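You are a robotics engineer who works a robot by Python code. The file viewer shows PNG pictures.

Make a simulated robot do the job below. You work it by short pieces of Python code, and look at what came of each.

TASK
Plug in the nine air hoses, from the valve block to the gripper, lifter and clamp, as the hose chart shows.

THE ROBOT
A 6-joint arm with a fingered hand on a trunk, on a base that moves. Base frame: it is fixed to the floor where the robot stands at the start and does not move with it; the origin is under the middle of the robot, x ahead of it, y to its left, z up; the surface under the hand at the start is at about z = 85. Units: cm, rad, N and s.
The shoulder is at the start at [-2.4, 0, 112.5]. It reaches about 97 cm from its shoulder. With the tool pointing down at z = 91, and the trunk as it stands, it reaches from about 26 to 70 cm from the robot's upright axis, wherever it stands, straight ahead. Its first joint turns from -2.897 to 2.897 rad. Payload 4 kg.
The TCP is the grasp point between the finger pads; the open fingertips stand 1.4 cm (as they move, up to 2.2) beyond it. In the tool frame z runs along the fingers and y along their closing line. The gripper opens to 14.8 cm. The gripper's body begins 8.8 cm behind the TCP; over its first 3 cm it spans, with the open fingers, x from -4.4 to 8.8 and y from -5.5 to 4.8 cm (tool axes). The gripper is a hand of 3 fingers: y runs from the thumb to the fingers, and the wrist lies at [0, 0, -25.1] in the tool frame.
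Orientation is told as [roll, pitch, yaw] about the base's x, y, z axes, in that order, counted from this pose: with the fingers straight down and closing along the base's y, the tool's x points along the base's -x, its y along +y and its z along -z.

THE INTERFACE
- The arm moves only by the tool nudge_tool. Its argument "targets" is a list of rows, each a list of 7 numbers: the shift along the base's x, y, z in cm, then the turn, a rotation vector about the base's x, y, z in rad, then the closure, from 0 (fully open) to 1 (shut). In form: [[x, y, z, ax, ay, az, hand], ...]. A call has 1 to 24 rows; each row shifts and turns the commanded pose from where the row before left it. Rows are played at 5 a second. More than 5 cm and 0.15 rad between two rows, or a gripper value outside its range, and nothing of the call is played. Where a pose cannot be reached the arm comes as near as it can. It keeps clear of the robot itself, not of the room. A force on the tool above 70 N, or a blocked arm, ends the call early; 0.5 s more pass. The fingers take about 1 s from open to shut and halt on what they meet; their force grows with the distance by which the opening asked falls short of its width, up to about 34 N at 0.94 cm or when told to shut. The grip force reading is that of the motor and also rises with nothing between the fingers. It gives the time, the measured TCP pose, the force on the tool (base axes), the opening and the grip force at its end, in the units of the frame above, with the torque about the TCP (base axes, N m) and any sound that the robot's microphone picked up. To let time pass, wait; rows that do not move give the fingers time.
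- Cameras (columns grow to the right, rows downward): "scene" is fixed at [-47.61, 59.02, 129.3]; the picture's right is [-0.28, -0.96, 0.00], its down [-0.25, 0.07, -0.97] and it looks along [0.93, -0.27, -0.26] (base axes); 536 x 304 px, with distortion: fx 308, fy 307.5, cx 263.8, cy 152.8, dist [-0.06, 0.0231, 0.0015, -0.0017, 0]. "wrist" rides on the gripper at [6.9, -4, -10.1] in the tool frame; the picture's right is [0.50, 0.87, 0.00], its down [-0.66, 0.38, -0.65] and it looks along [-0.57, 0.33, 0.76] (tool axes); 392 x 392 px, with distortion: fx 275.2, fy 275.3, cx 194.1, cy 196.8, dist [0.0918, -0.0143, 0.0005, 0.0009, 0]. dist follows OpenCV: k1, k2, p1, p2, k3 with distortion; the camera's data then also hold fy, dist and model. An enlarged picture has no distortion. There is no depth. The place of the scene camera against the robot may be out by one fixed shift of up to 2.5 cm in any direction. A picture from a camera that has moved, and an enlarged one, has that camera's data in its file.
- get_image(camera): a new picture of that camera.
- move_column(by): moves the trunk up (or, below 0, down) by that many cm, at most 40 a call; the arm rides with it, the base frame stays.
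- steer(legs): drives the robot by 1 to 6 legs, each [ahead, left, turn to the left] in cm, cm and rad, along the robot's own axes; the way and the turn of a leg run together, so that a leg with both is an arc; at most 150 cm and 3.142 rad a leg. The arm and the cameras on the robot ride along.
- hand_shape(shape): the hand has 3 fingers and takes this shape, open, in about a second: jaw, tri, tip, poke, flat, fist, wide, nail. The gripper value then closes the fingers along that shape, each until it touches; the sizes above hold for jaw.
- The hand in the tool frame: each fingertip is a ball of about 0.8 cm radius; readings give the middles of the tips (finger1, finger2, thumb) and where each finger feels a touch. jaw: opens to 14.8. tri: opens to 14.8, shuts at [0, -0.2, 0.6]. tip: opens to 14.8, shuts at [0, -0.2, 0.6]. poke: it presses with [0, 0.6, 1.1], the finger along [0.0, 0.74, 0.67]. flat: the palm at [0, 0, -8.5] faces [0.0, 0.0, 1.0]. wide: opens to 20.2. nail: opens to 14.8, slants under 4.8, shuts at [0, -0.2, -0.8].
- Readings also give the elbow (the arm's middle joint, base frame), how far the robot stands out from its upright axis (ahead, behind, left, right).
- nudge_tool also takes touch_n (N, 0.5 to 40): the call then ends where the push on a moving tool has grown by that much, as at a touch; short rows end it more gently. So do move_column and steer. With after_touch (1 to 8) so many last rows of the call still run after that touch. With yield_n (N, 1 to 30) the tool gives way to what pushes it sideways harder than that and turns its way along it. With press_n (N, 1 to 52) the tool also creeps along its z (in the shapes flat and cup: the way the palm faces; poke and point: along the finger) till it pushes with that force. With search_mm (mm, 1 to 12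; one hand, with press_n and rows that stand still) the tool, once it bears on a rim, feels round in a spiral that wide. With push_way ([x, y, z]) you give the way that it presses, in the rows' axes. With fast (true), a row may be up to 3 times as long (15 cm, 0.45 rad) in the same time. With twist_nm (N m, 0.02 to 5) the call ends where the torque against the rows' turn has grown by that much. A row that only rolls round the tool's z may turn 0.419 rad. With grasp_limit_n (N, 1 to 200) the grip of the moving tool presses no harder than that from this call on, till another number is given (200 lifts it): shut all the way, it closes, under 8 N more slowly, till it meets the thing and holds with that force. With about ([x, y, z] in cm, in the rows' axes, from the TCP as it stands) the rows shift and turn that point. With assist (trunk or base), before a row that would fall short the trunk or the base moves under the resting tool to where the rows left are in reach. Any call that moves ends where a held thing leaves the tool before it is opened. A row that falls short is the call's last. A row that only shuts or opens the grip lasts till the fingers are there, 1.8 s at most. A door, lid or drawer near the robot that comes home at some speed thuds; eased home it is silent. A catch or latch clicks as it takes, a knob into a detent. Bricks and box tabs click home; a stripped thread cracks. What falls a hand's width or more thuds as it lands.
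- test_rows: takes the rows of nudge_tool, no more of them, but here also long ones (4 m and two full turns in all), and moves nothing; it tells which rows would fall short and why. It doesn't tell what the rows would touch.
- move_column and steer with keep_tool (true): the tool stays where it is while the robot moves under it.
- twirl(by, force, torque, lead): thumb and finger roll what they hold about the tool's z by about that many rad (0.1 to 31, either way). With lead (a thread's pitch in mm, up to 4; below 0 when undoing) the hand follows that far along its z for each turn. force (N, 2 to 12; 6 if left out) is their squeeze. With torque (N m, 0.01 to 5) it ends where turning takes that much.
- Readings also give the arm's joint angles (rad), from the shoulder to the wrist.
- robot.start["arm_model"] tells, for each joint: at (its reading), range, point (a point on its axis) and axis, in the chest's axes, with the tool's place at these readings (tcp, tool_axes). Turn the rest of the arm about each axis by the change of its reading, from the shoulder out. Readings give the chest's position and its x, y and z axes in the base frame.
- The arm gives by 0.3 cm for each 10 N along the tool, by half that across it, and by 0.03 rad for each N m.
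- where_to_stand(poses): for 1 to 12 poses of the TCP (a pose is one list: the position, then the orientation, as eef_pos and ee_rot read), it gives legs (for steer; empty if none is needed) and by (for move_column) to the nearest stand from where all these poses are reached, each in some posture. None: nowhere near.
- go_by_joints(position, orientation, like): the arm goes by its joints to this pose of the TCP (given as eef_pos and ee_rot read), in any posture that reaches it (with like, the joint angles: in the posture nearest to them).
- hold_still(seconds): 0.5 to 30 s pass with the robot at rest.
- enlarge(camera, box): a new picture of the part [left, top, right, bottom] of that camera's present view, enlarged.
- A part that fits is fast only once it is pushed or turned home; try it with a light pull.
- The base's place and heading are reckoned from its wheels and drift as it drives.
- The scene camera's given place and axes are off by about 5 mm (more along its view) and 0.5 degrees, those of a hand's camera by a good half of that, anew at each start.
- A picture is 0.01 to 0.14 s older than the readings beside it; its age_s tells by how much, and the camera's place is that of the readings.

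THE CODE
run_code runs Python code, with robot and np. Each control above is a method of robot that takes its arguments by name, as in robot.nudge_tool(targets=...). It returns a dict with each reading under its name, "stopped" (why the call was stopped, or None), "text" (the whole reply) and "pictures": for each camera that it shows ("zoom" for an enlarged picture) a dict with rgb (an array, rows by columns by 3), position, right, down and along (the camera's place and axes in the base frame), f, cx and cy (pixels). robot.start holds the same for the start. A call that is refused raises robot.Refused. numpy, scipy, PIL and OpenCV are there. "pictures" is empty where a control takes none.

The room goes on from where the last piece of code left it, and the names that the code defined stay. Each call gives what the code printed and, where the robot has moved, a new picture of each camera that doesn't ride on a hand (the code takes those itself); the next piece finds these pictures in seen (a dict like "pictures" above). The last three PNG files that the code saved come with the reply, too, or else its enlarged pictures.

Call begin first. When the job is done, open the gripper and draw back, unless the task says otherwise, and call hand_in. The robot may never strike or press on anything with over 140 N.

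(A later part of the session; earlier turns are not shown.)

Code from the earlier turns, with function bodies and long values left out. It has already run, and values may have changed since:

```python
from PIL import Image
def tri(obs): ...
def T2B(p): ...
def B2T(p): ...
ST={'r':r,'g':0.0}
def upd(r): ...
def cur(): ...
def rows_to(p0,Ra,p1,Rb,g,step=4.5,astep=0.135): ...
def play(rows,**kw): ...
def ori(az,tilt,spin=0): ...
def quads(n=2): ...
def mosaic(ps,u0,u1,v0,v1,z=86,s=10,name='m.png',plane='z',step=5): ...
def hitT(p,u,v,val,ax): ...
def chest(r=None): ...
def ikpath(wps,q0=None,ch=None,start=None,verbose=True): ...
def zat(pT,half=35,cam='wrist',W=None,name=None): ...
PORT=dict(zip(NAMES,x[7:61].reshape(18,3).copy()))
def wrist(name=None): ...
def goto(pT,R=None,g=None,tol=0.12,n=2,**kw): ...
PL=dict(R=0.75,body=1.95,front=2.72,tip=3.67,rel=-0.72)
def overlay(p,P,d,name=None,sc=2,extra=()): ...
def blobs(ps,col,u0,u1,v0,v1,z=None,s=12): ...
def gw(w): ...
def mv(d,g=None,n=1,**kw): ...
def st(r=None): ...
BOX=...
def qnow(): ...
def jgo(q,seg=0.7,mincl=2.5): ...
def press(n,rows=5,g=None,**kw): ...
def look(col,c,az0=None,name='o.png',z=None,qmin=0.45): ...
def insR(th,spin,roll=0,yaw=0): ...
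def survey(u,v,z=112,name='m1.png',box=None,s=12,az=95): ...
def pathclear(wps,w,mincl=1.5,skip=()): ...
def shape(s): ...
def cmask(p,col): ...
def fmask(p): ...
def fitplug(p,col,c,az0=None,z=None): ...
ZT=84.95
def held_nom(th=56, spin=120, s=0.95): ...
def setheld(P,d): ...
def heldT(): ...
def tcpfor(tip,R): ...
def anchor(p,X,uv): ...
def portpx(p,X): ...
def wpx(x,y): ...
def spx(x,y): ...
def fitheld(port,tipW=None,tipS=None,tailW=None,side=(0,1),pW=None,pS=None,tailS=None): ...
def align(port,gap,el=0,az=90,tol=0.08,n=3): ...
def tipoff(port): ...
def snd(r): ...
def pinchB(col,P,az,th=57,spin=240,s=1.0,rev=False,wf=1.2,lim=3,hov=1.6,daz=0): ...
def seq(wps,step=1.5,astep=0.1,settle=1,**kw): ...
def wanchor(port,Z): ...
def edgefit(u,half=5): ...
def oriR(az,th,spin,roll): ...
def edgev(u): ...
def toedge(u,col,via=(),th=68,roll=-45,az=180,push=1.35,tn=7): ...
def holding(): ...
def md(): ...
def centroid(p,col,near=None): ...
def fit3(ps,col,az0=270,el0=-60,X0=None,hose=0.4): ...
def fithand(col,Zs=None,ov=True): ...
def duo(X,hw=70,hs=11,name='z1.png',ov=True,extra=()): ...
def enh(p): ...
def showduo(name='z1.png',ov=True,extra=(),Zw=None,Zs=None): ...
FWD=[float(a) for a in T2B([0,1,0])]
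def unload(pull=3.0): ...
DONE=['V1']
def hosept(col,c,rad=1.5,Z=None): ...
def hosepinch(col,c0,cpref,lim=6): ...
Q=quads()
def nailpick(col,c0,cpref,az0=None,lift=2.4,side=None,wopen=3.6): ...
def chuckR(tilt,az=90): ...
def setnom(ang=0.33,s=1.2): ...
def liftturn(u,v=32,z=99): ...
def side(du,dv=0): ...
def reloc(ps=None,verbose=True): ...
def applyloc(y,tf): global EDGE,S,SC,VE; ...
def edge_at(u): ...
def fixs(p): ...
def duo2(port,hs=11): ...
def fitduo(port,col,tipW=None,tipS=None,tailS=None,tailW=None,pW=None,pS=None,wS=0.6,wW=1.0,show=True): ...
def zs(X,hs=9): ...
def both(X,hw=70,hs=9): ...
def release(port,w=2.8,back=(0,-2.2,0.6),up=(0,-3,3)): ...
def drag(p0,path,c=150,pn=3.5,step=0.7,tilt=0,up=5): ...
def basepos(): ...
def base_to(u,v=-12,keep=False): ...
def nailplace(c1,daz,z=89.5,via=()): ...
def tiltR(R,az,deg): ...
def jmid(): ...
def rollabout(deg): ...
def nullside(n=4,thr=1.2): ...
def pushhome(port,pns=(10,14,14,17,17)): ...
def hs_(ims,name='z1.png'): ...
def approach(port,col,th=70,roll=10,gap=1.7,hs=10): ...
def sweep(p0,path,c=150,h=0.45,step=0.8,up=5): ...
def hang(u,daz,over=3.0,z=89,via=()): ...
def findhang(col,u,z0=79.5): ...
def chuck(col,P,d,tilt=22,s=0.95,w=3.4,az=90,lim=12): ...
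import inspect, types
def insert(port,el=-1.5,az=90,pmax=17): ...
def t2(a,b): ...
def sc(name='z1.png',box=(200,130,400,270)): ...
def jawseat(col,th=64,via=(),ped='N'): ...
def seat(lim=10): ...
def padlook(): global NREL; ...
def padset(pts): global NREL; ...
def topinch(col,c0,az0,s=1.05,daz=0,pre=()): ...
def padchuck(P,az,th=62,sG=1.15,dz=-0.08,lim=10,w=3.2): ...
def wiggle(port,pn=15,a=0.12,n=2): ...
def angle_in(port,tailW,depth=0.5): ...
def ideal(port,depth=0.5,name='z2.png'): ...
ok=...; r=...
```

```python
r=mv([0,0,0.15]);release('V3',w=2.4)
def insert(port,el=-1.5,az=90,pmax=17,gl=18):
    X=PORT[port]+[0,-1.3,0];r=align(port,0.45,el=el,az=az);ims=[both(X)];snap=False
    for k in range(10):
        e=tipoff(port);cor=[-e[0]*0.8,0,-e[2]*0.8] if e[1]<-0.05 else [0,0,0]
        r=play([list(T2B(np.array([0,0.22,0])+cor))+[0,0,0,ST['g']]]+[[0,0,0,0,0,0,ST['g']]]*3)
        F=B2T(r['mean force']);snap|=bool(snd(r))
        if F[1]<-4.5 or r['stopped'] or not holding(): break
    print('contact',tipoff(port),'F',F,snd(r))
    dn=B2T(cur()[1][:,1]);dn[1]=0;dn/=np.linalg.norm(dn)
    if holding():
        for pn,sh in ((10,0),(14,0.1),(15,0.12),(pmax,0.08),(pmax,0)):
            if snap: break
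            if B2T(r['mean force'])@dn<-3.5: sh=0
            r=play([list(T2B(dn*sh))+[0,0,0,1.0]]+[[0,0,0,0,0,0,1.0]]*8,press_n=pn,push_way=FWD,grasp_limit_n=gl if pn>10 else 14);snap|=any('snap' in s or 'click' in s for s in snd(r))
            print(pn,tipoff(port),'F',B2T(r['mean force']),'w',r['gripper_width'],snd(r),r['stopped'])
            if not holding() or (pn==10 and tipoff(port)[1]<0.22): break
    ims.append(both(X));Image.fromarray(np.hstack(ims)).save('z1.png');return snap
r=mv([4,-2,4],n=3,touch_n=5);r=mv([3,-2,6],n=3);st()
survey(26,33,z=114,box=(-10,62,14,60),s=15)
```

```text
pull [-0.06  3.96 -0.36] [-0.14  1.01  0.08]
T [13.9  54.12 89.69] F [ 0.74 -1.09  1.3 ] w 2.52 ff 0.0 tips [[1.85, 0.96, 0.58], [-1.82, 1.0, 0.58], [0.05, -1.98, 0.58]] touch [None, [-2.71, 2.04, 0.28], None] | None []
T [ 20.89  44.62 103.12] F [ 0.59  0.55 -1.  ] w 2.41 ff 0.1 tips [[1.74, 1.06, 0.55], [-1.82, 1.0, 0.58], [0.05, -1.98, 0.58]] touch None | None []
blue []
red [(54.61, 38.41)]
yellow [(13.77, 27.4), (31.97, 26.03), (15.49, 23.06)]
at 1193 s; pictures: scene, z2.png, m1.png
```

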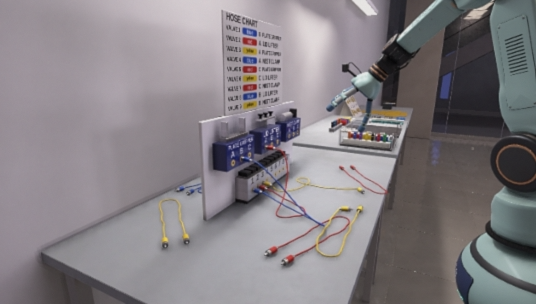

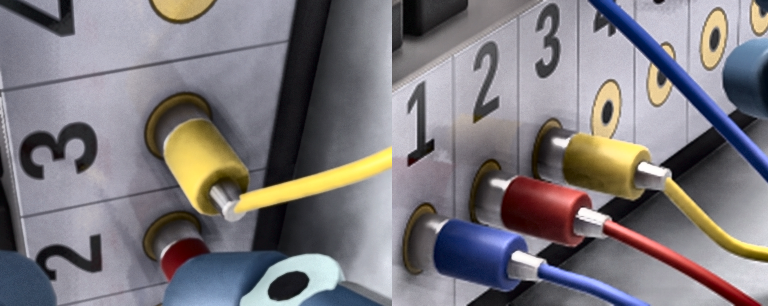

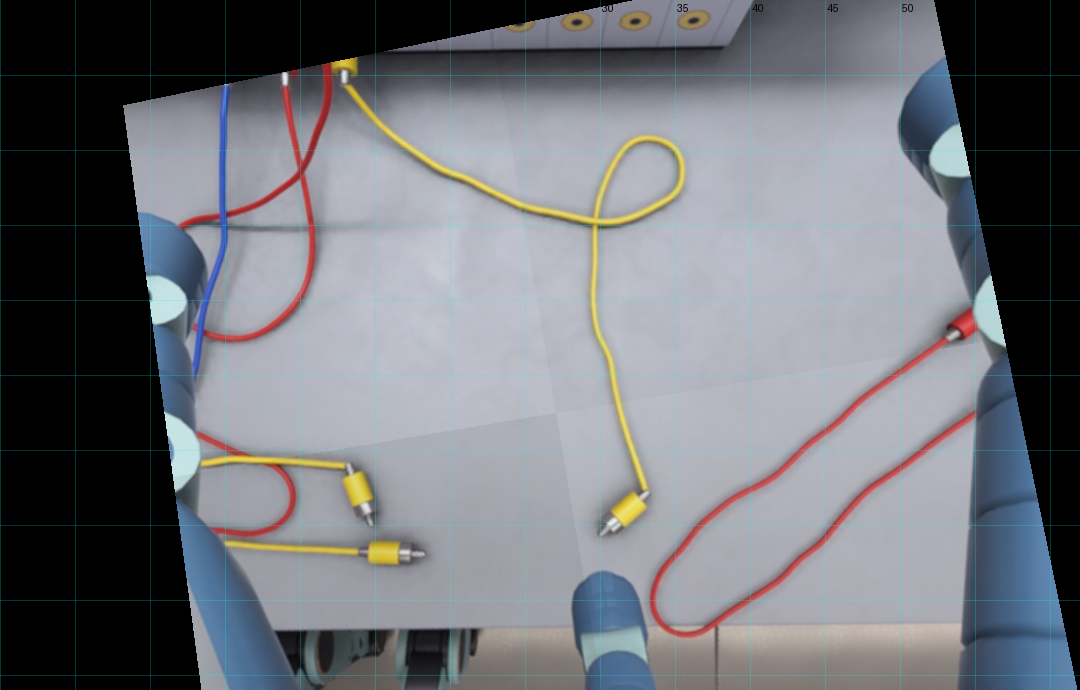

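```python
P,az,c=nailpick('yellow',(32,26),150,az0=223);print(az,c)
hang(27,270-az,via=[(29.5,24)])
```

```text
plug yellow [32.43 26.54 85.68] az -137.8 q 0.79
STOPPED stopped in row 6: the force on the tool changed by as much as was asked; the commanded pose now lies on the row's line, as far along as the tool got
touch z [86.03 86.   86.03] None
T [31.21 25.89 87.42] F [0.87 0.68 0.4 ] w 1.49 ff 3.3 tips [[1.08, 0.54, -0.83], [-1.53, 0.69, -0.79], [0.02, -1.47, -0.88]] touch [[0.58, 0.41, -0.94], [-0.93, 0.77, -0.76], [0.02, -0.98, -1.39]] | None []
-137.82004468644197 132.17995531355803
Traceback (most recent call last):
  File "code162", line 2, in <module>
    hang(27,270-az,via=[(29.5,24)])
    ~~~~^^^^^^^^^^^^^^^^^^^^^^^^^^^
  File "code112", line 7, in hang
    pathclear(wps,7)
    ~~~~~~~~~^^^^^^^
  File "code45", line 11, in pathclear
    if worst[0]<mincl or mm<0.03 or me>0.01: raise Exception('path: %s margin %.2f err %.3f q %s'%(worst,mm,me,q))
                                             ^^^^^^^^^^^^^^^^^^^^^^^^^^^^^^^^^^^^^^^^^^^^^^^^^^^^^^^^^^^^^^^^^^^^^
Exception: path: (20.15, 'L', 'cam') margin -3.03 err 0.000 q [0.83 0.41 0.   2.3  0.32 0.35 5.71]
at 1208 s; pictures: scene, z1.png
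```

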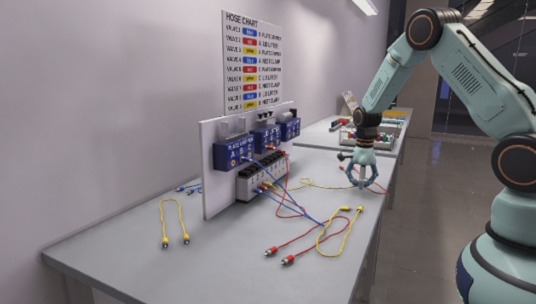

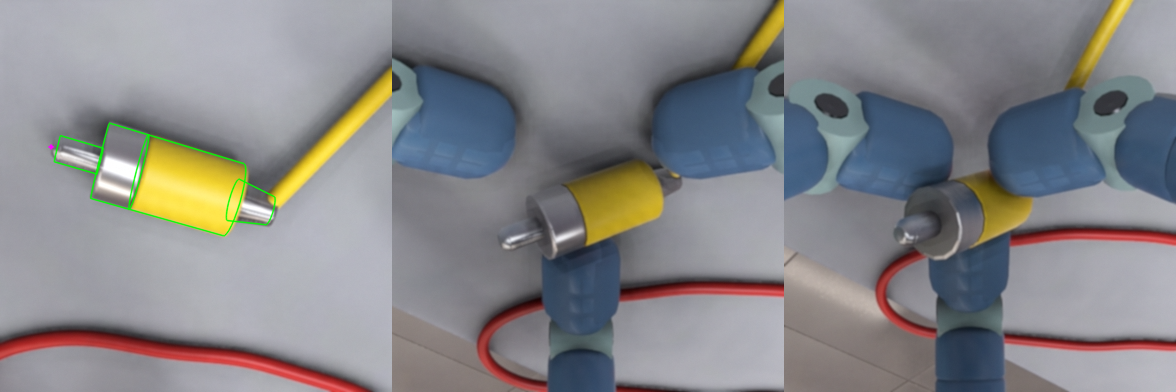

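```python
def wrap(a): return (a+180)%360-180
hang(27,wrap(270-az),via=[(29.5,24)]);sc('z3.png',(280,140,480,300))
```

```text
at 1218 s; pictures: scene, z2.png, z3.png
```

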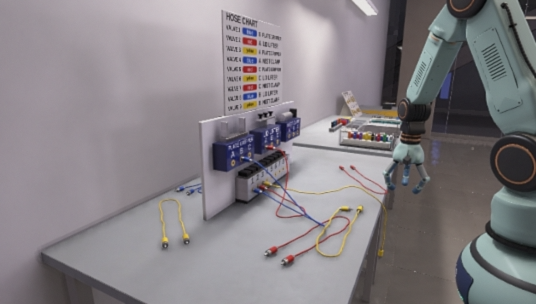

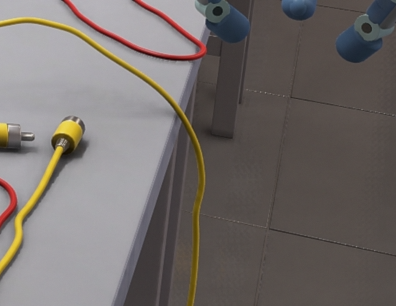

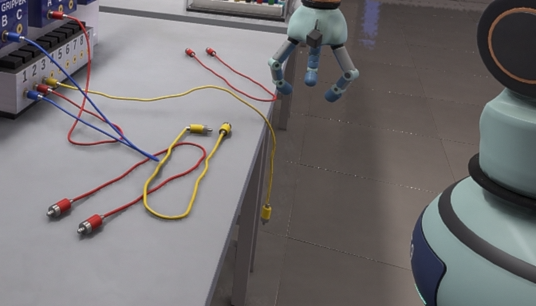

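```python
def gethang(col,px,tilt=25):
    Sx=fixs(robot.get_image(camera='scene')['pictures']['scene']);G=hitT(Sx,px[0],px[1],edge_at(25)-2.3,1);print('G0',G)
    shape('tri');Rc=chuckR(tilt);ve=edge_at(G[0]);X0=B2T(cur()[0])
    base_to(G[0]-25,-20,keep=True);mv([0,0,0],g=gw(7),n=3)
    wps=[(np.array([G[0],ve-8,max(92,X0[2])]),ori(215,0,180)),(np.array([G[0],ve-9.5,max(86,G[2]+5)]),Rc)];pathclear(wps,7);seq(wps,step=3,astep=0.12)
    by=np.clip(G[2]+29-chest()[0][2],-19,0)
    if by<-2: upd(robot.move_column(by=float(by)))
    wps=[(G+[0,-7,1],Rc)];pathclear(wps,7);seq(wps,step=3,astep=0.1,settle=3);st()
    Z1=zat(G,110);Z2=zs(G,18);P,d,qs=fit3([Z1,Z2],col,el0=-85)
    hs_([overlay(Z1,P,d,sc=1),overlay(Z2,P,d,sc=1)],'z3.png')
    if min(qs)<0.6: raise Exception('poor fit')
    return P,d
P,d=gethang('yellow',(379.5,252))
```

```text
G0 [ 9.21 15.23 76.22]
base [-14.65 -19.76] 0.852 None
T [ 9.25  7.98 77.23] F [ 0.16  0.11 -0.3 ] w 7.04 ff 0.0 tips [[3.73, 2.16, 0.57], [-3.71, 2.2, 0.54], [-0.02, -4.35, 0.61]] touch None | None []
fit3 [18.08 15.08 75.71] az 354 el -52 [np.float32(-1.0), np.float32(-0.19)]
Traceback (most recent call last):
  File "code164", line 13, in <module>
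    P,d=gethang('yellow',(379.5,252))
        ~~~~~~~^^^^^^^^^^^^^^^^^^^^^^
  File "code164", line 11, in gethang
    if min(qs)<0.6: raise Exception('poor fit')
                    ^^^^^^^^^^^^^^^^^^^^^^^^^^^
Exception: poor fit
at 1233 s; pictures: scene, z3.png
```

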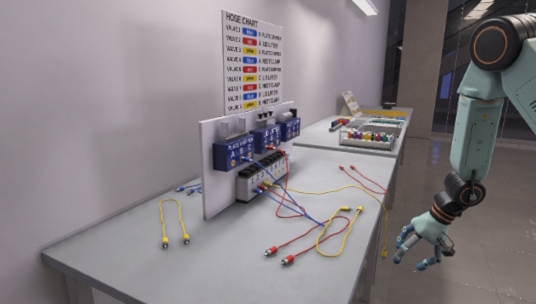

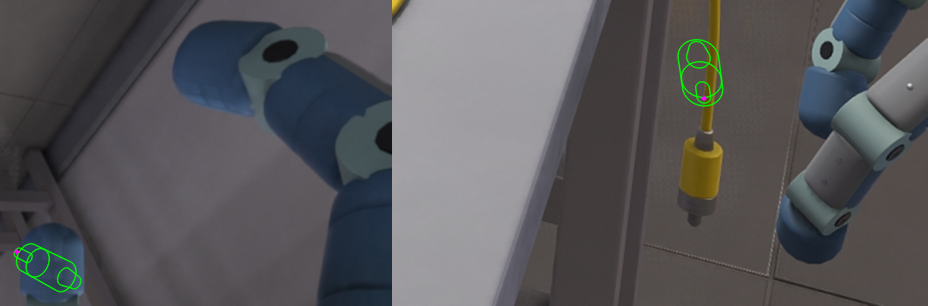

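```python
Z2=zs([20,15,72],18);cx,cy=centroid(Z2,'yellow');print(cx,cy)
for uu in(18,22,26): print(hitT(Z2,cx,cy,uu,0))
W=wrist('z1.png');sc('z3.png',(300,170,440,290))
```

```text
274.6350364963504 214.8029197080292
[18.   14.51 70.9 ]
[22.   14.74 68.53]
[26.   14.98 66.16]
at 1235 s; pictures: z1.png, z3.png
```

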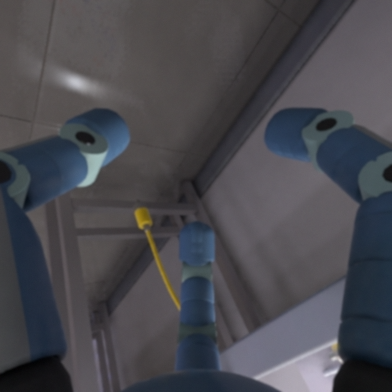

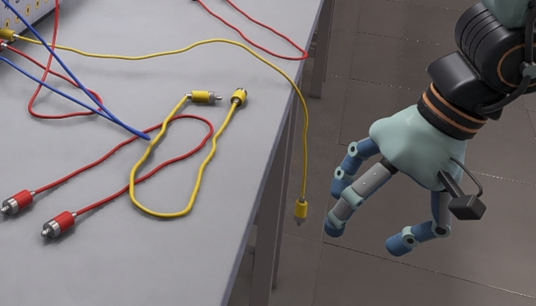

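```python
X,e=tri([(W,143,217),(Z2,cx,cy)]);G=B2T(X);print(G,e)
def besidehang(col,G,tilt=25):
    Rc=chuckR(tilt)
    if abs(basepos()[0]-(G[0]-25))>5: base_to(G[0]-25,-20)
    by=np.clip(G[2]+29-chest()[0][2],-19,0)
    if by<-2: upd(robot.move_column(by=float(by)))
    wps=[(G+[0,-7,1],Rc)];pathclear(wps,7);seq(wps,step=3,astep=0.1,settle=3);st()
    Z1=zat(G,90);Z2=zs(G,18);P,d,qs=fit3([Z1,Z2],col,el0=-85,X0=G)
    hs_([overlay(Z1,P,d,sc=1),overlay(Z2,P,d,sc=1)],'z3.png')
    if min(qs)<0.6: raise Exception('poor fit')
    return P,d
P,d=besidehang('yellow',G)
```

```text
[24.64 14.91 67.05] [array([-0.1, -0.6]), array([-0.3, -1.9])]
base [ -0.66 -20.69] 0.856 None
T [24.44  7.86 67.98] F [-0.06 -0.22  0.27] w 7.04 ff 0.0 tips [[3.73, 2.16, 0.57], [-3.71, 2.2, 0.54], [-0.02, -4.35, 0.61]] touch None | None []
fit3 [24.63 14.91 68.22] az 235 el -89 [np.float32(0.93), np.float32(0.95)]
at 1242 s; pictures: scene, z3.png
```

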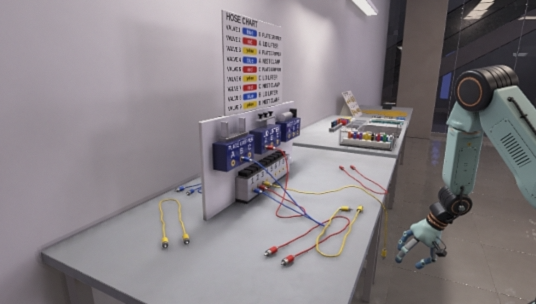

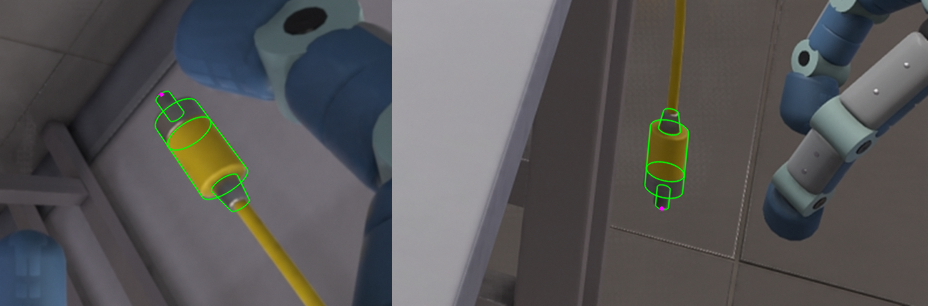

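```python
chuck('yellow',P,d,tilt=25,lim=10)
def raiseup():
    r=mv([0,-1.5,4],n=3);by=111.5-chest()[0][2]
    if by>2: upd(robot.move_column(by=float(by)))
    st()
    if not holding(): raise Exception('lost')
raiseup();liftturn(24,31,104);sc('z2.png')
```

```text
fit3 [24.71 14.92 68.23] az 223 el -88 [np.float32(0.93), np.float32(0.95)]
at [-0.03 -0.04 -0.13] None
T [24.59 14.28 67.58] F [0.75 1.25 0.3 ] w 1.25 ff 9.8 tips [[1.24, 0.64, 0.53], [-1.19, 0.7, 0.49], [0.04, -1.14, 0.5]] touch [[0.67, 0.46, 0.46], [-0.65, 0.48, 0.54], [-0.03, -0.45, 0.75]] | None []
T [24.65 12.57 86.88] F [-0.15 -0.28  0.3 ] w 1.25 ff 9.9 tips [[1.24, 0.64, 0.53], [-1.19, 0.7, 0.49], [0.04, -1.14, 0.5]] touch [[0.63, 0.58, 0.46], [-0.67, 0.53, 0.52], [0.08, -0.57, 0.49]] | None []
T [ 24.03  31.18 103.86] F [ 0.06 -0.36 -0.5 ] w 1.24 ff 10.3 tips [[1.24, 0.64, 0.53], [-1.19, 0.7, 0.49], [0.01, -0.98, 0.51]] touch [[0.69, 0.56, 0.41], [-0.69, 0.6, 0.5], [-0.02, -0.46, 0.56]] | None []
at 1265 s; pictures: scene, z1.png, z2.png
```

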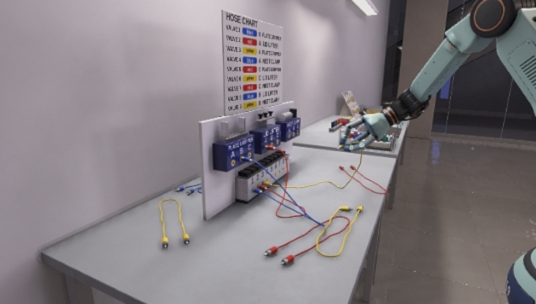

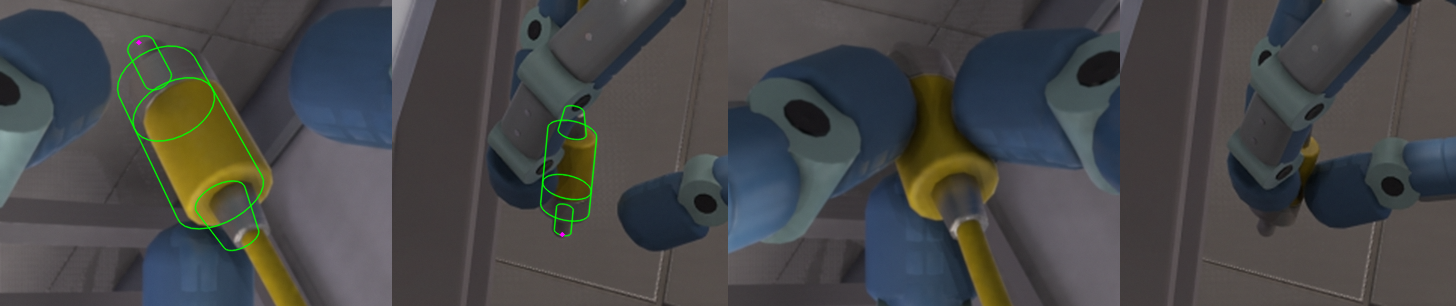

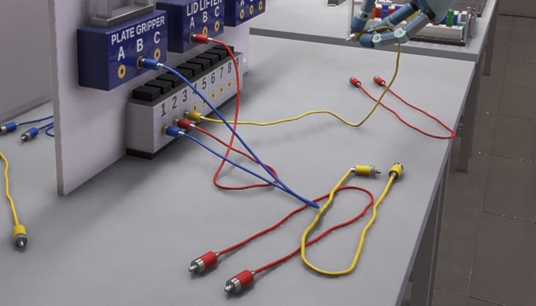

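```python
r=mv([0,0,0],n=1,grasp_limit_n=8)
r=seq([(np.array([18,29,111.]),insR(70,240,5))],step=3,astep=0.12);st()
base_to(-22,-11);st()
r=seq([(np.array([-5,43,107.]),insR(74,240,0))],step=2,astep=0.1,settle=3);st();print(qnow())
y,tf,n=reloc()
if n>=3: applyloc(y*[1,1,0,1],tf)
sc('z1.png');approach('GA','yellow',th=76,roll=0)
```

```text
T [ 17.81  28.73 111.24] F [-0.2   0.22 -0.3 ] w 1.31 ff 7.5 tips [[1.24, 0.64, 0.53], [-1.19, 0.7, 0.49], [0.04, -1.06, 0.48]] touch [[0.7, 0.55, 0.56], [-0.74, 0.49, 0.49], [-0.01, -0.48, 0.53]] | None []
base [-21.23 -10.52] 0.848 None
T [ -2.99  38.5  111.16] F [ 0.27 -0.43 -1.4 ] w 1.3 ff 8.0 tips [[1.24, 0.64, 0.53], [-1.19, 0.7, 0.49], [0.04, -1.06, 0.48]] touch [[0.75, 0.62, 0.49], [-0.65, 0.49, 0.51], [-0.01, -0.48, 0.56]] | None []
T [ -4.92  43.22 107.04] F [-0.34  0.08 -0.29] w 1.3 ff 8.0 tips [[1.24, 0.64, 0.53], [-1.19, 0.7, 0.49], [0.04, -1.06, 0.48]] touch [[0.66, 0.53, 0.46], [-0.66, 0.54, 0.5], [-0.03, -0.48, 0.57]] | None []
[0.51 0.28 0.   2.29 2.54 0.94 0.32]
reloc n 1 shift [-0.2  0.2  0. ] rot deg -0.00 rms 0.00
(3.01, 'G', 'tip')
T [ -4.65  51.38 101.74] F [ 0.17  0.11 -0.25] w 1.3 ff 7.6 tips [[1.24, 0.64, 0.53], [-1.19, 0.7, 0.49], [0.04, -1.06, 0.48]] touch [[0.73, 0.59, 0.5], [-0.69, 0.47, 0.5], [0.03, -0.52, 0.51]] | None []
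at 1273 s; pictures: scene, z1.png, z2.png
```

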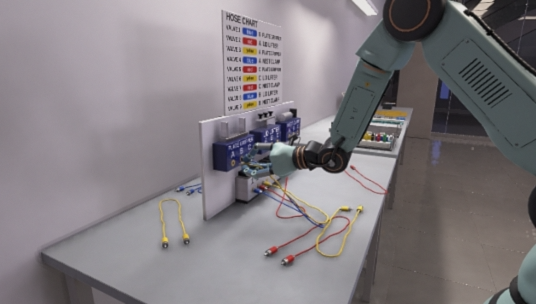

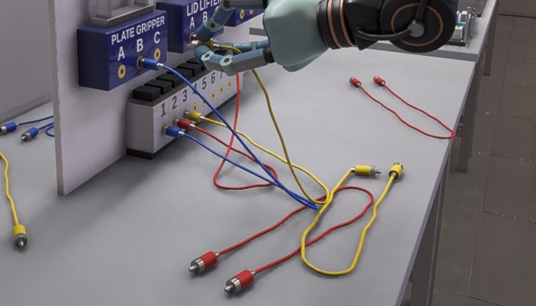

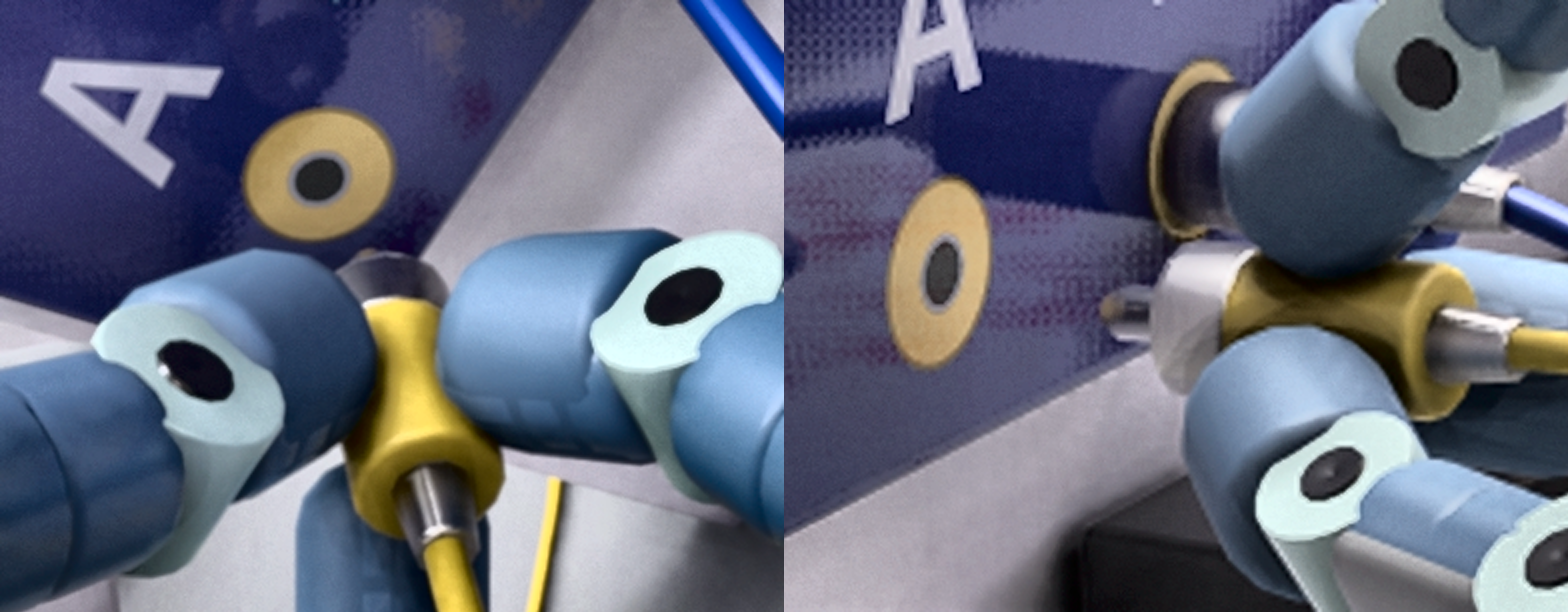

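```python
fitduo('GA','yellow',tipS=(1104,310),tailS=(1514,349),tailW=(446,548),tipW=(374,262),pS=(942,272),pW=(319,178),wS=0.1,wW=0.6)
```

```text
tip-port [ 0.17 -1.76 -0.18] az 90.5 el -3.6 res [-0.56  0.64  0.36  0.32  1.14  0.09 -1.29 -0.67] offW [ 0.29  0.07 -0.15] s [0.85 0.81 1.11] dist [1.47 1.2  1.17] tool d [-0.01 -0.18  0.98]
at 1273 s; pictures: z2.png
```

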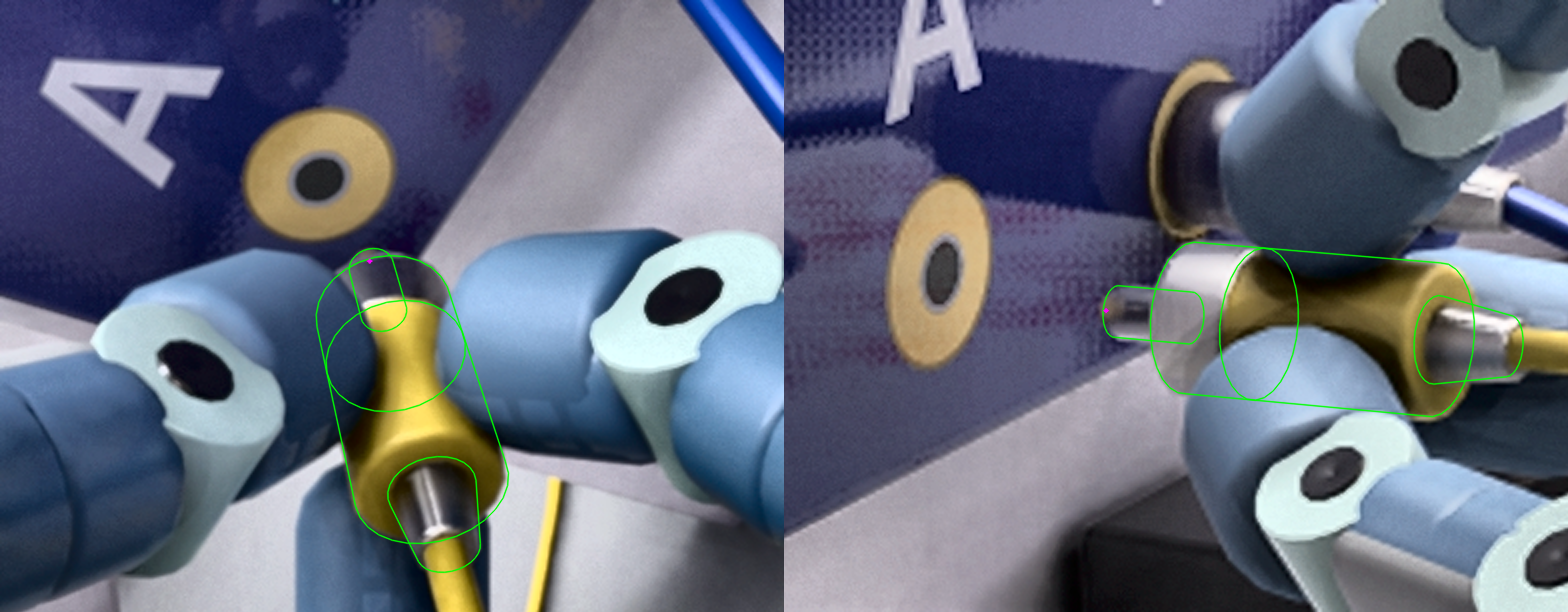

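```python
ok=insert('GA',el=1);print(ok)
if ok: release('GA',w=2.8)
```

```text
tip-port [ 0.02 -0.46 -0.05] [-0.    1.    0.02]
contact [-0.09  0.45 -0.07] F [ 0.04 -5.56  0.45] []
10 [-0.08  0.67 -0.01] F [ 0.19 -8.45  0.73] w 1.25 [] None
14 [-0.07  1.05  0.15] F [  0.12 -12.44   2.02] w 1.24 [] None
15 [-0.01  1.18 -0.02] F [  0.08 -13.98   4.64] w 1.25 ['heard: snap'] None
True
pull [0.53 3.99 4.63] [-0.08  0.96  0.02]
T [ -4.78  54.01 101.47] F [ 0.05 -0.5   0.4 ] w 2.76 ff 0.0 tips [[1.89, 1.1, 0.59], [-1.94, 1.08, 0.55], [0.03, -2.13, 0.64]] touch None | None []
at 1296 s; pictures: scene, z1.png, z2.png
```

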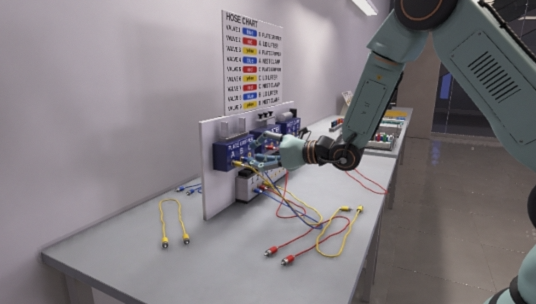

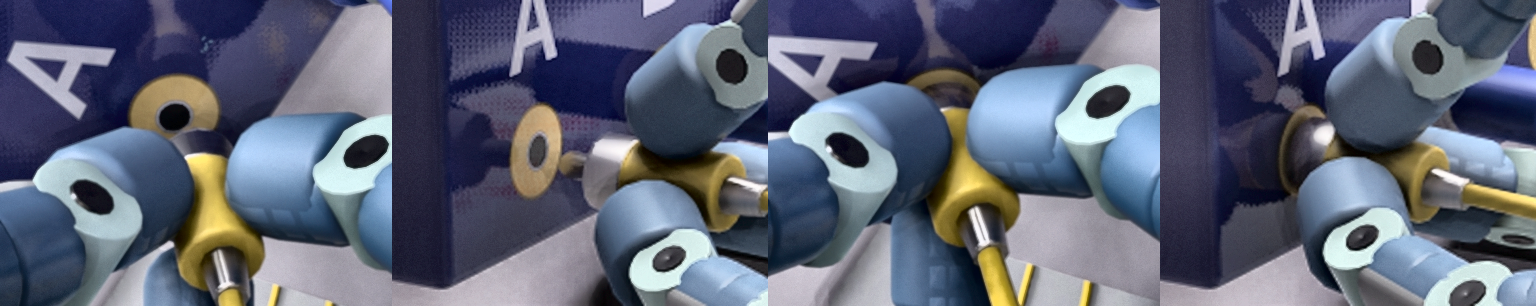

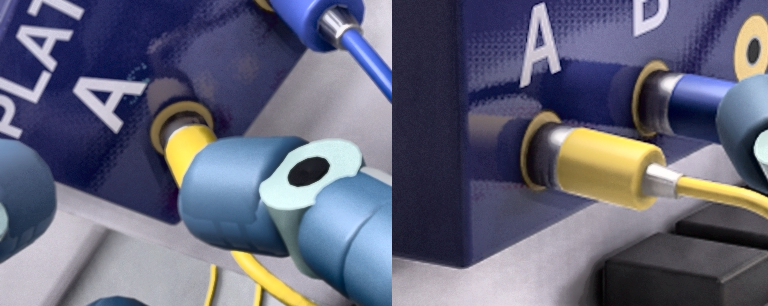

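```python
r=mv([-3,-3,7],g=gw(6),n=3)
survey(-12,33,z=114,box=(-48,25,14,70),s=14,az=100)
print(DONE);print({k:v for k,v in ST['r'].items() if k not in('text','pictures')})
r=goto([-32,32,122],ori(135,60,175),g=0,tol=1);a=wrist()['rgb']
r=goto([-40,22,122],ori(175,60,175),g=0,tol=1);b=wrist()['rgb'];print(qnow())
hs_([a,b],'z1.png')
```

```text
blue []
red [(-17.5, 37.29), (-18.87, 32.37)]
yellow [(13.88, 27.55), (16.1, 23.36)]
['V1', 'GB', 'V2', 'LA', 'V3', 'GA']
{'stopped': None, 't': 1300.1, 'eef_pos': [13.69, 32.5, 114.06], 'ee_rot': [-0.314, 0.597, -2.673], 'force': [-0.2, -0.7, -0.1], 'mean force': [0.04, -0.36, -0.57], 'moment': [0.01, 0.01, 0.0], 'gripper_width': 14.77, 'finger_force': 0.0, 'shape': 'tri', 'fingertips': [[7.2, 4.18, 0.6], [-7.07, 4.07, 0.63], [-0.06, -8.23, 0.61]], 'joint angles': [0.447, -0.188, 0.0, 2.166, 0.789, 0.586, 0.853], 'elbow': [-24.49, 8.12, 148.24], "joints allow a turn about the tool's z of": [2.094, -3.84], 'trunk travel left (down, up)': [-25.8, 5.8], 'robot x, y, heading': [-22.71, 6.82, 0.848], 'stands out': [49.6, 28.8, 34.2, 26.0], 'chest position': [-26.78, 2.7, 111.13], 'chest axes': [[0.6542, 0.7418, -0.1478], [-0.75, 0.6614, 0.0001], [0.0978, 0.1108, 0.989]]}
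[ 0.14 -0.21  0.    2.16  1.12  1.34 -0.05]
at 1304 s; pictures: scene, m1.png, z1.png
```

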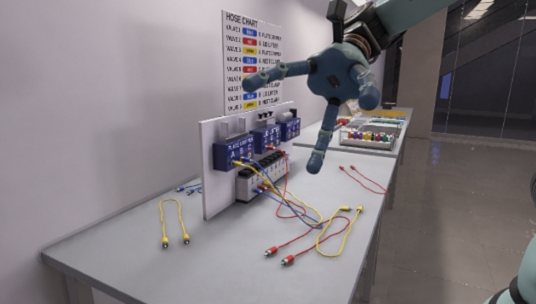

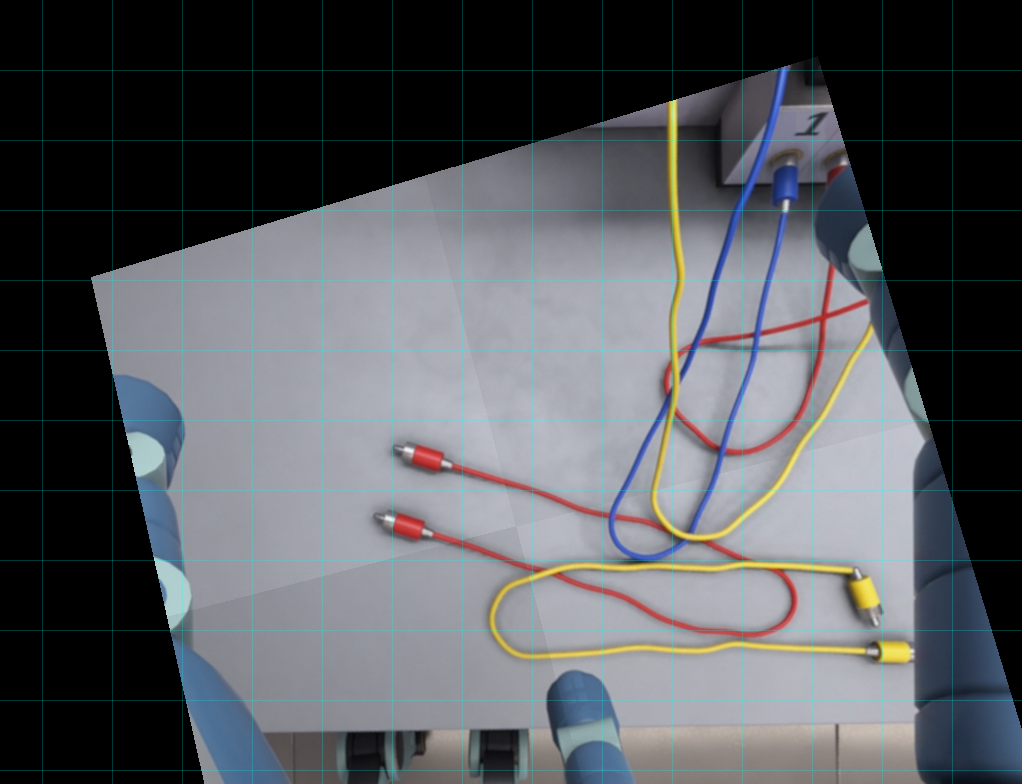

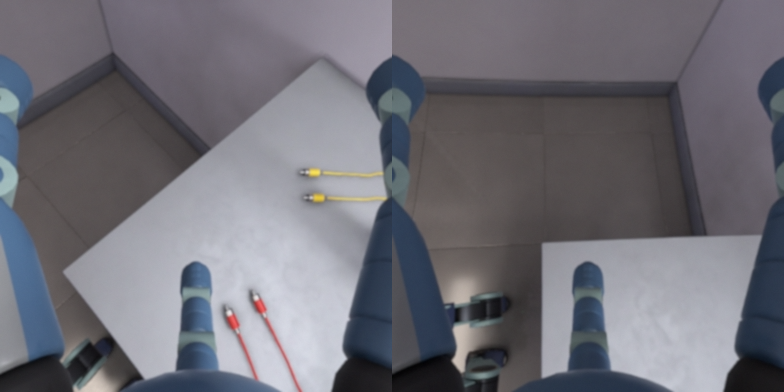

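```python
W=wrist()
for p in [(281,97),(150,96),(40,94),(303,230)]: print('floor',hitT(W,p[0],p[1],0,2))
for p in [(150,243),(300,237),(360,235),(152,370)]: print('table',hitT(W,p[0],p[1],ZT,2))
print(robot.start['text'][:2500])
r=goto([-42,8,122],ori(215,60,175),g=0,tol=1);W2=wrist('z1.png')
```

```text
floor [-142.34   88.25    0.  ]
floor [-141.71   11.01    0.  ]
floor [-140.27  -47.22    0.  ]
floor [-61.98  88.11   0.  ]
table [-43.28  17.25  84.95]
table [-43.67  44.38  84.95]
table [-43.85  55.51  84.95]
table [-24.58  17.86  84.95]
t: 0.0
eef_pos: [22.93, 25.85, 119.06]
ee_rot: [0.0, 0.002, -0.001]
force: [-0.5, 0.6, 0.5]
moment: [0.0, 0.03, 0.03]
gripper_width: 14.75
finger_force: 0.1
shape: jaw
fingertips: [[7.11, 4.15, 0.6], [-7.14, 4.12, 0.56], [0.02, -8.22, 0.61]]
joint angles: [-0.892, -0.138, 0.0, 1.901, -0.106, 1.297, -0.654]
elbow: [1.57, -1.08, 149.72]
trunk travel left (down, up): [-27.5, 4.2]
robot x, y, heading: [-0.12, 0.11, 0.001]
stands out: [31.2, 27.8, 34.2, 26.0]
chest position: [-5.48, 0.02, 112.96]
chest axes: [[0.9912, 0.0, -0.1322], [0.0, 1.0, 0.0], [0.1322, 0.0, 0.9912]]
at 1305 s; pictures: scene, z1.png
```

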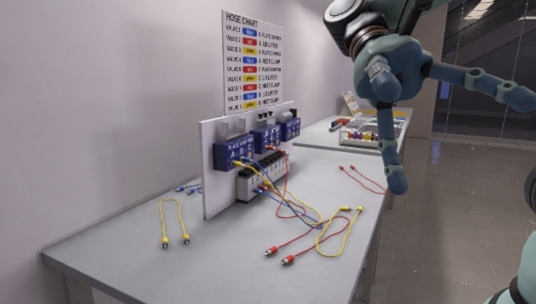

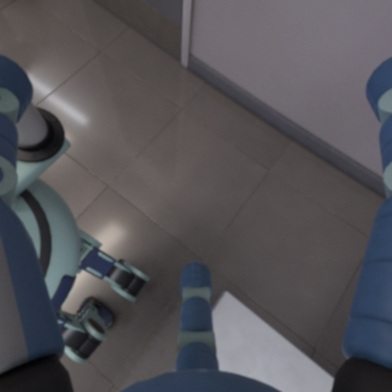

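```python
b=basepos()
wps=[(np.array([-25,32,122.]),ori(110,45,175)),(np.array([b[0]+25,b[1]+38,122.]),ori(60,40,175)),(np.array([b[0]+40,b[1]+18,120.]),ori(28,38,175))]
print(ikpath(wps));pathclear(wps,10);r=seq(wps,step=4.5,astep=0.13);print(r['stands out'])
base_to(-74,-11);print(ST['r']['stands out'])
base_to(-73.5,25);st()
W=wrist('z1.png');print(hitT(W,196,196,ZT,2))
```

```text
q [ 0.14 -0.38  0.    2.16  0.64  0.58  1.13] margin 0.32 err 0.000 minq6 0.58 elbow [-22.82 -18.21 147.99] wrist [-18.93  15.34 139.73]
  q [ 0.69 -0.28  0.    2.04  0.3   0.58  1.71] margin 0.32 err 0.000 minq6 0.58 elbow [-25.74 -12.97 148.09] wrist [ -4.31  13.54 141.21]
  q [ 1.27 -0.26  0.    2.13  0.38  0.59  1.65] margin 0.32 err 0.000 minq6 0.58 elbow [-27.24  -9.7  147.72] wrist [  5.12   0.25 139.76]
(array([ 1.27, -0.26,  0.  ,  2.13,  0.38,  0.59,  1.65]), np.float64(0.32284290141351835), np.float64(5.979864639452256e-05), np.float64(0.5800716001672364))
[41.6, 28.8, 34.2, 37.8]
base [-73.23 -11.22] 0.868 None
[41.6, 28.9, 34.1, 37.9]
base [-73.19  25.18] 0.859 None
T [-45.46  59.46 121.61] F [-0.24 -0.77 -1.1 ] w 14.77 ff 0.0 tips [[7.2, 4.18, 0.6], [-7.07, 4.07, 0.63], [-0.06, -8.23, 0.61]] touch None | None []
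[-44.13  57.11  84.95]
at 1319 s; pictures: scene, z1.png
```

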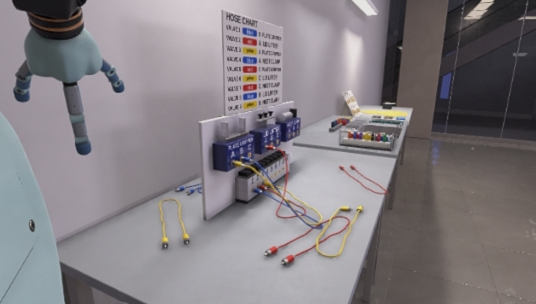

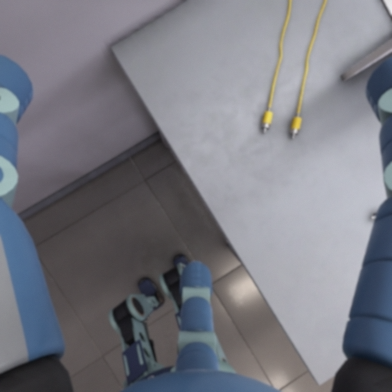

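```python
print(ST['r']['text']);print(qnow())
for p in [(112,46),(330,385)]: print('table',hitT(W,p[0],p[1],ZT,2))
for p in [(160,140),(22,218)]: print('wallfoot',hitT(W,p[0],p[1],0,2))
for p in [(182,258),(148,282)]: print('wheel',hitT(W,p[0],p[1],5,2))
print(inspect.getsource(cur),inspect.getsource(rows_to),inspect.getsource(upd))
```

```text
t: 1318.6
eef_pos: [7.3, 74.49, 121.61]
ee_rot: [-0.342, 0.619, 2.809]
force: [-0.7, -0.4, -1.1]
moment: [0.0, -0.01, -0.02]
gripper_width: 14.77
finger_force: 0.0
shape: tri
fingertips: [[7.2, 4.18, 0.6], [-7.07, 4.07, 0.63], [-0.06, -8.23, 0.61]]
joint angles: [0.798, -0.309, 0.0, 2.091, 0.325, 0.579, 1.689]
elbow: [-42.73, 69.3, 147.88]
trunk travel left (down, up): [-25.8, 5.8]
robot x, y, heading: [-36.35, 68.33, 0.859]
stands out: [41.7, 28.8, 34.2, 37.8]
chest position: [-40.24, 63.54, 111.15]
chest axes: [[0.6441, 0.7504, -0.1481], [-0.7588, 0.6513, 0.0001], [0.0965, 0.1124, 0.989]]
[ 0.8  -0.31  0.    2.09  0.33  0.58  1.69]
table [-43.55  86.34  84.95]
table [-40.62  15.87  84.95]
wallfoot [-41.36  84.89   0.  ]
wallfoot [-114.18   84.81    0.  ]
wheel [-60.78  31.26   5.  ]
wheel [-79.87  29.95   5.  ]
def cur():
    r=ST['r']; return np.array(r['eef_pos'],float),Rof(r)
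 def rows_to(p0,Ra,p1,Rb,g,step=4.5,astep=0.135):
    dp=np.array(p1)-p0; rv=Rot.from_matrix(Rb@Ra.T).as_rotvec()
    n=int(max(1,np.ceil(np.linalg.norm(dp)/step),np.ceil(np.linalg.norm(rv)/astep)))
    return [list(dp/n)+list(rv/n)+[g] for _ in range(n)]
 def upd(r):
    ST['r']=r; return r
at 1319 s; pictures: none, as the robot has not moved
```

```python
b=basepos()
for tgt,R in [((b[0]+40,b[1]+18,120),ori(28,38,175)),((b[0]+52,b[1]+15,120),ori(20,38,175)),((b[0]+55,b[1]+15,105),ori(20,38,175)),((b[0]+45,b[1]+10,95),ori(20,0,180)),((b[0]+70,b[1]+25,87),ori(15,40,180))]:
    p0,Ra=cur();rows=rows_to(p0,Ra,T2B(np.array(tgt,float)),R,0,4.9,0.149)[:24]
    print(tgt,robot.test_rows(targets=[[float(x) for x in w] for w in rows])['text'][:420])
```

```text
(np.float64(-33.18565499692738), np.float64(43.1827580433661), 120) would fall short: row 1, 2, 3, 4, 5 (row 1: the arm would meet the robot's body; short by 4.1 cm and 0.087 rad; the last pose is in reach with the trunk moved by 5.0 cm; with assist the robot looks for a place from which the rows are in reach)
fingertips at the last pose, as now bent (base frame): [[7.3, 46.6, 122.5], [-1.0, 55.0, 114.5], [10.0, 60.6, 121.7]]
(np.float64(-21.185654996927383), np.float64(40.1827580433661), 120) would fall short: row 1, 2, 3, 4, 5, 6, 7 (row 1: the arm would meet the robot's body; short by 4.4 cm and 0.087 rad; another posture of the arm reaches the last pose; with assist the robot looks for a place from which the rows are in reach)
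fingertips at the last pose, as now bent (base frame): [[13.0, 36.0, 122.5], [5.9, 45.5, 114.5], [17.5, 49.5, 121.7]]
(np.float64(-18.185654996927383), np.float64(40.1827580433661), 105) would fall short: row 1, 2, 3, 4, 5, 6, 7, 8 (row 1: the arm would meet the robot's body; short by 4.5 cm and 0.07 rad; another posture of the arm reaches the last pose; with assist the robot looks for a place from which the rows are in reach)
fingertips at the last pose, as now bent (base frame): [[15.1, 33.9, 107.5], [8.1, 43.5, 99.5], [19.7, 47.4, 106.7]]
(np.float64(-28.185654996927383), np.float64(35.1827580433661), 95) would fall short: row 1, 2, 3, 4, 5, 6, 7, 8, 9 (row 1: the arm would meet the robot's body; short by 4.3 cm and 0.105 rad; another posture of the arm reaches the last pose; with assist the robot looks for a place from which the rows are in reach)
fingertips at the last pose, as now bent (base frame): [[4.3, 36.7, 94.4], [-4.4, 48.2, 94.4], [9.7, 49.9, 94.4]]
(np.float64(-3.185654996927383), np.float64(50.1827580433661), 87) every row is in reach
fingertips at the last pose, as now bent (base frame): [[31.6, 30.8, 89.3], [26.5, 41.6, 81.4], [38.2, 43.5, 89.2]]
at 1319 s; pictures: scene
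```

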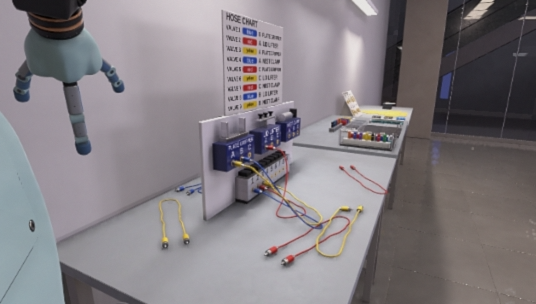

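```python
def tseq(wps,step=4.5,astep=0.13,**kw):
    p0,Ra=cur();rows=[]
    for pT,Rb in wps:
        rows+=rows_to(p0,Ra,T2B(np.array(pT,float)),Rb,0,12,0.3);p0,Ra=T2B(np.array(pT,float)),Rb
    t=robot.test_rows(targets=[[float(x) for x in w] for w in rows[:24]])['text']
    if not t.startswith('every'): raise Exception(t[:400])
    r=seq([(np.array(p,float),R) for p,R in wps],step=step,astep=astep,**kw)
    e=np.linalg.norm(B2T(cur()[0])-wps[-1][0])
    if e>1: print('SHORT by',e)
    return r
wps=[(np.array([b[0]+44,b[1]+40,120.]),ori(45,38,175)),(np.array([b[0]+52,b[1]+14,118.]),ori(18,38,175))]
print(ikpath(wps));print(pathclear(wps,12));r=tseq(wps);print(r['stands out'])
base_to(-73,51);st();print(ST['r']['stands out'])
W=wrist('z1.png')
```

```text
q [0.91 0.12 0.   1.65 0.25 0.62 1.81] margin 0.53 err 0.000 minq6 0.57 elbow [-66.65  32.77 146.22] wrist [-40.1   54.27 139.76]
  q [1.39 0.02 0.   1.92 0.35 0.53 1.72] margin 0.53 err 0.000 minq6 0.53 elbow [-68.7   28.49 147.54] wrist [-35.86  34.41 137.76]
(array([1.39, 0.02, 0.  , 1.92, 0.35, 0.53, 1.72]), np.float64(0.5334011009245514), np.float64(1.4225088112598017e-05), np.float64(0.5277514537528405))
(12.59, 'panel', 'tip')
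[26.0, 28.8, 34.2, 59.4]
base [-72.63  50.9 ] 0.866 None
T [-21.29  65.31 117.9 ] F [-0.49  0.09  0.  ] w 14.77 ff 0.0 tips [[7.2, 4.18, 0.6], [-7.07, 4.07, 0.63], [-0.06, -8.23, 0.61]] touch None | None []
[26.0, 28.9, 34.2, 59.4]
at 1324 s; pictures: scene, z1.png
```

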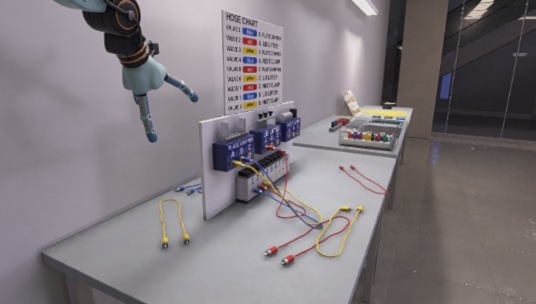

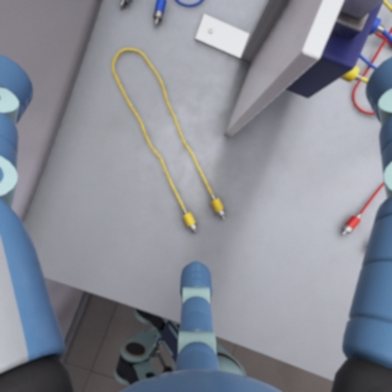

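```python
W0=W
for nm,p,z in [('panel L front bottom',(232,137),ZT),('panel L back bottom',(226,133),ZT),('foot',(204,14),ZT+0.6),('foot',(195,39),ZT+0.6),('foot',(241,58),ZT+0.6),('far edge',(100,3),ZT),('far edge',(22,235),ZT),('left edge',(85,293),ZT),('left edge',(330,377),ZT)]: print(nm,hitT(W0,p[0],p[1],z,2))
r=tseq([(np.array([-22,73,108.]),ori(3,66,180))],settle=3);W=wrist('z1.png');Q=quads()
mosaic(Q,-30,45,58,92,z=85.5,s=18,name='m1.png');print(blobs(Q,'blue',-10,45,62,90))
```

```text
panel L front bottom [-11.39  60.75  84.95]
panel L back bottom [-11.18  61.93  84.95]
foot [ 3.76 72.2  85.55]
foot [-0.09 72.11 85.55]
foot [ 0.25 64.35 85.55]
far edge [-1.19 87.21 84.95]
far edge [-38.78  85.64  84.95]
left edge [-44.15  73.28  84.95]
left edge [-42.45  29.82  84.95]
Traceback (most recent call last):
  File "code177", line 3, in <module>
    r=tseq([(np.array([-22,73,108.]),ori(3,66,180))],settle=3);W=wrist('z1.png');Q=quads()
  File "code176", line 6, in tseq
    if not t.startswith('every'): raise Exception(t[:400])
                                  ^^^^^^^^^^^^^^^^^^^^^^^^
Exception: would fall short: row 1, 2 (row 1: the arm can't take that pose from this posture; short by 1.6 cm and 0.07 rad; another posture of the arm reaches the last pose; with assist the robot looks for a place from which the rows are in reach)
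fingertips at the last pose, as now bent (base frame): [[30.9, 61.5, 111.6], [31.7, 70.2, 100.3], [40.1, 72.4, 111.6]]
at 1324 s; pictures: scene
```

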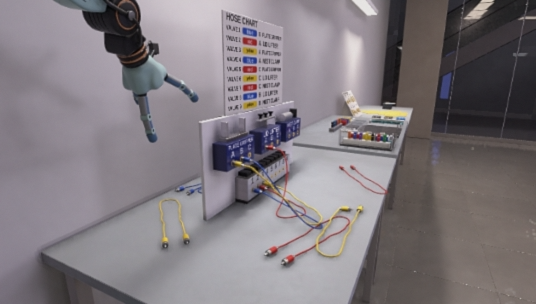

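```python
BOX0=dict(BOX);BOX['wall']=([-200,86.3,0],[200,99,250]);BOX['panel']=([-11.6,60.6,85],[54,64,114]);BOX['foot']=([-0.3,62,85],[4,72.4,85.8]);BOX['chart']=([0,61,110],[43,67,145])
wps=[(np.array([-16,73,119.]),ori(3,58,180))];print(ikpath(wps),pathclear(wps,14))
r=tseq(wps,settle=3);W=wrist('z1.png');Q=quads()
mosaic(Q,-30,45,58,92,z=85.5,s=18,name='m1.png');print(blobs(Q,'blue',-10,45,62,90))
```

```text
q [ 1.1   0.13  0.    1.91 -1.23  0.34  3.68] margin -0.68 err 0.000 minq6 0.26 elbow [-65.61  57.65 146.46] wrist [-37.23  71.89 132.29]
Traceback (most recent call last):
  File "code178", line 2, in <module>
    wps=[(np.array([-16,73,119.]),ori(3,58,180))];print(ikpath(wps),pathclear(wps,14))
                                                                    ~~~~~~~~~^^^^^^^^
  File "code45", line 11, in pathclear
    if worst[0]<mincl or mm<0.03 or me>0.01: raise Exception('path: %s margin %.2f err %.3f q %s'%(worst,mm,me,q))
                                             ^^^^^^^^^^^^^^^^^^^^^^^^^^^^^^^^^^^^^^^^^^^^^^^^^^^^^^^^^^^^^^^^^^^^^
Exception: path: (5.62, 'wall', 'tip') margin -0.68 err 0.000 q [ 1.1   0.13  0.    1.91 -1.23  0.34  3.68]
at 1324 s; pictures: none, as the robot has not moved
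```

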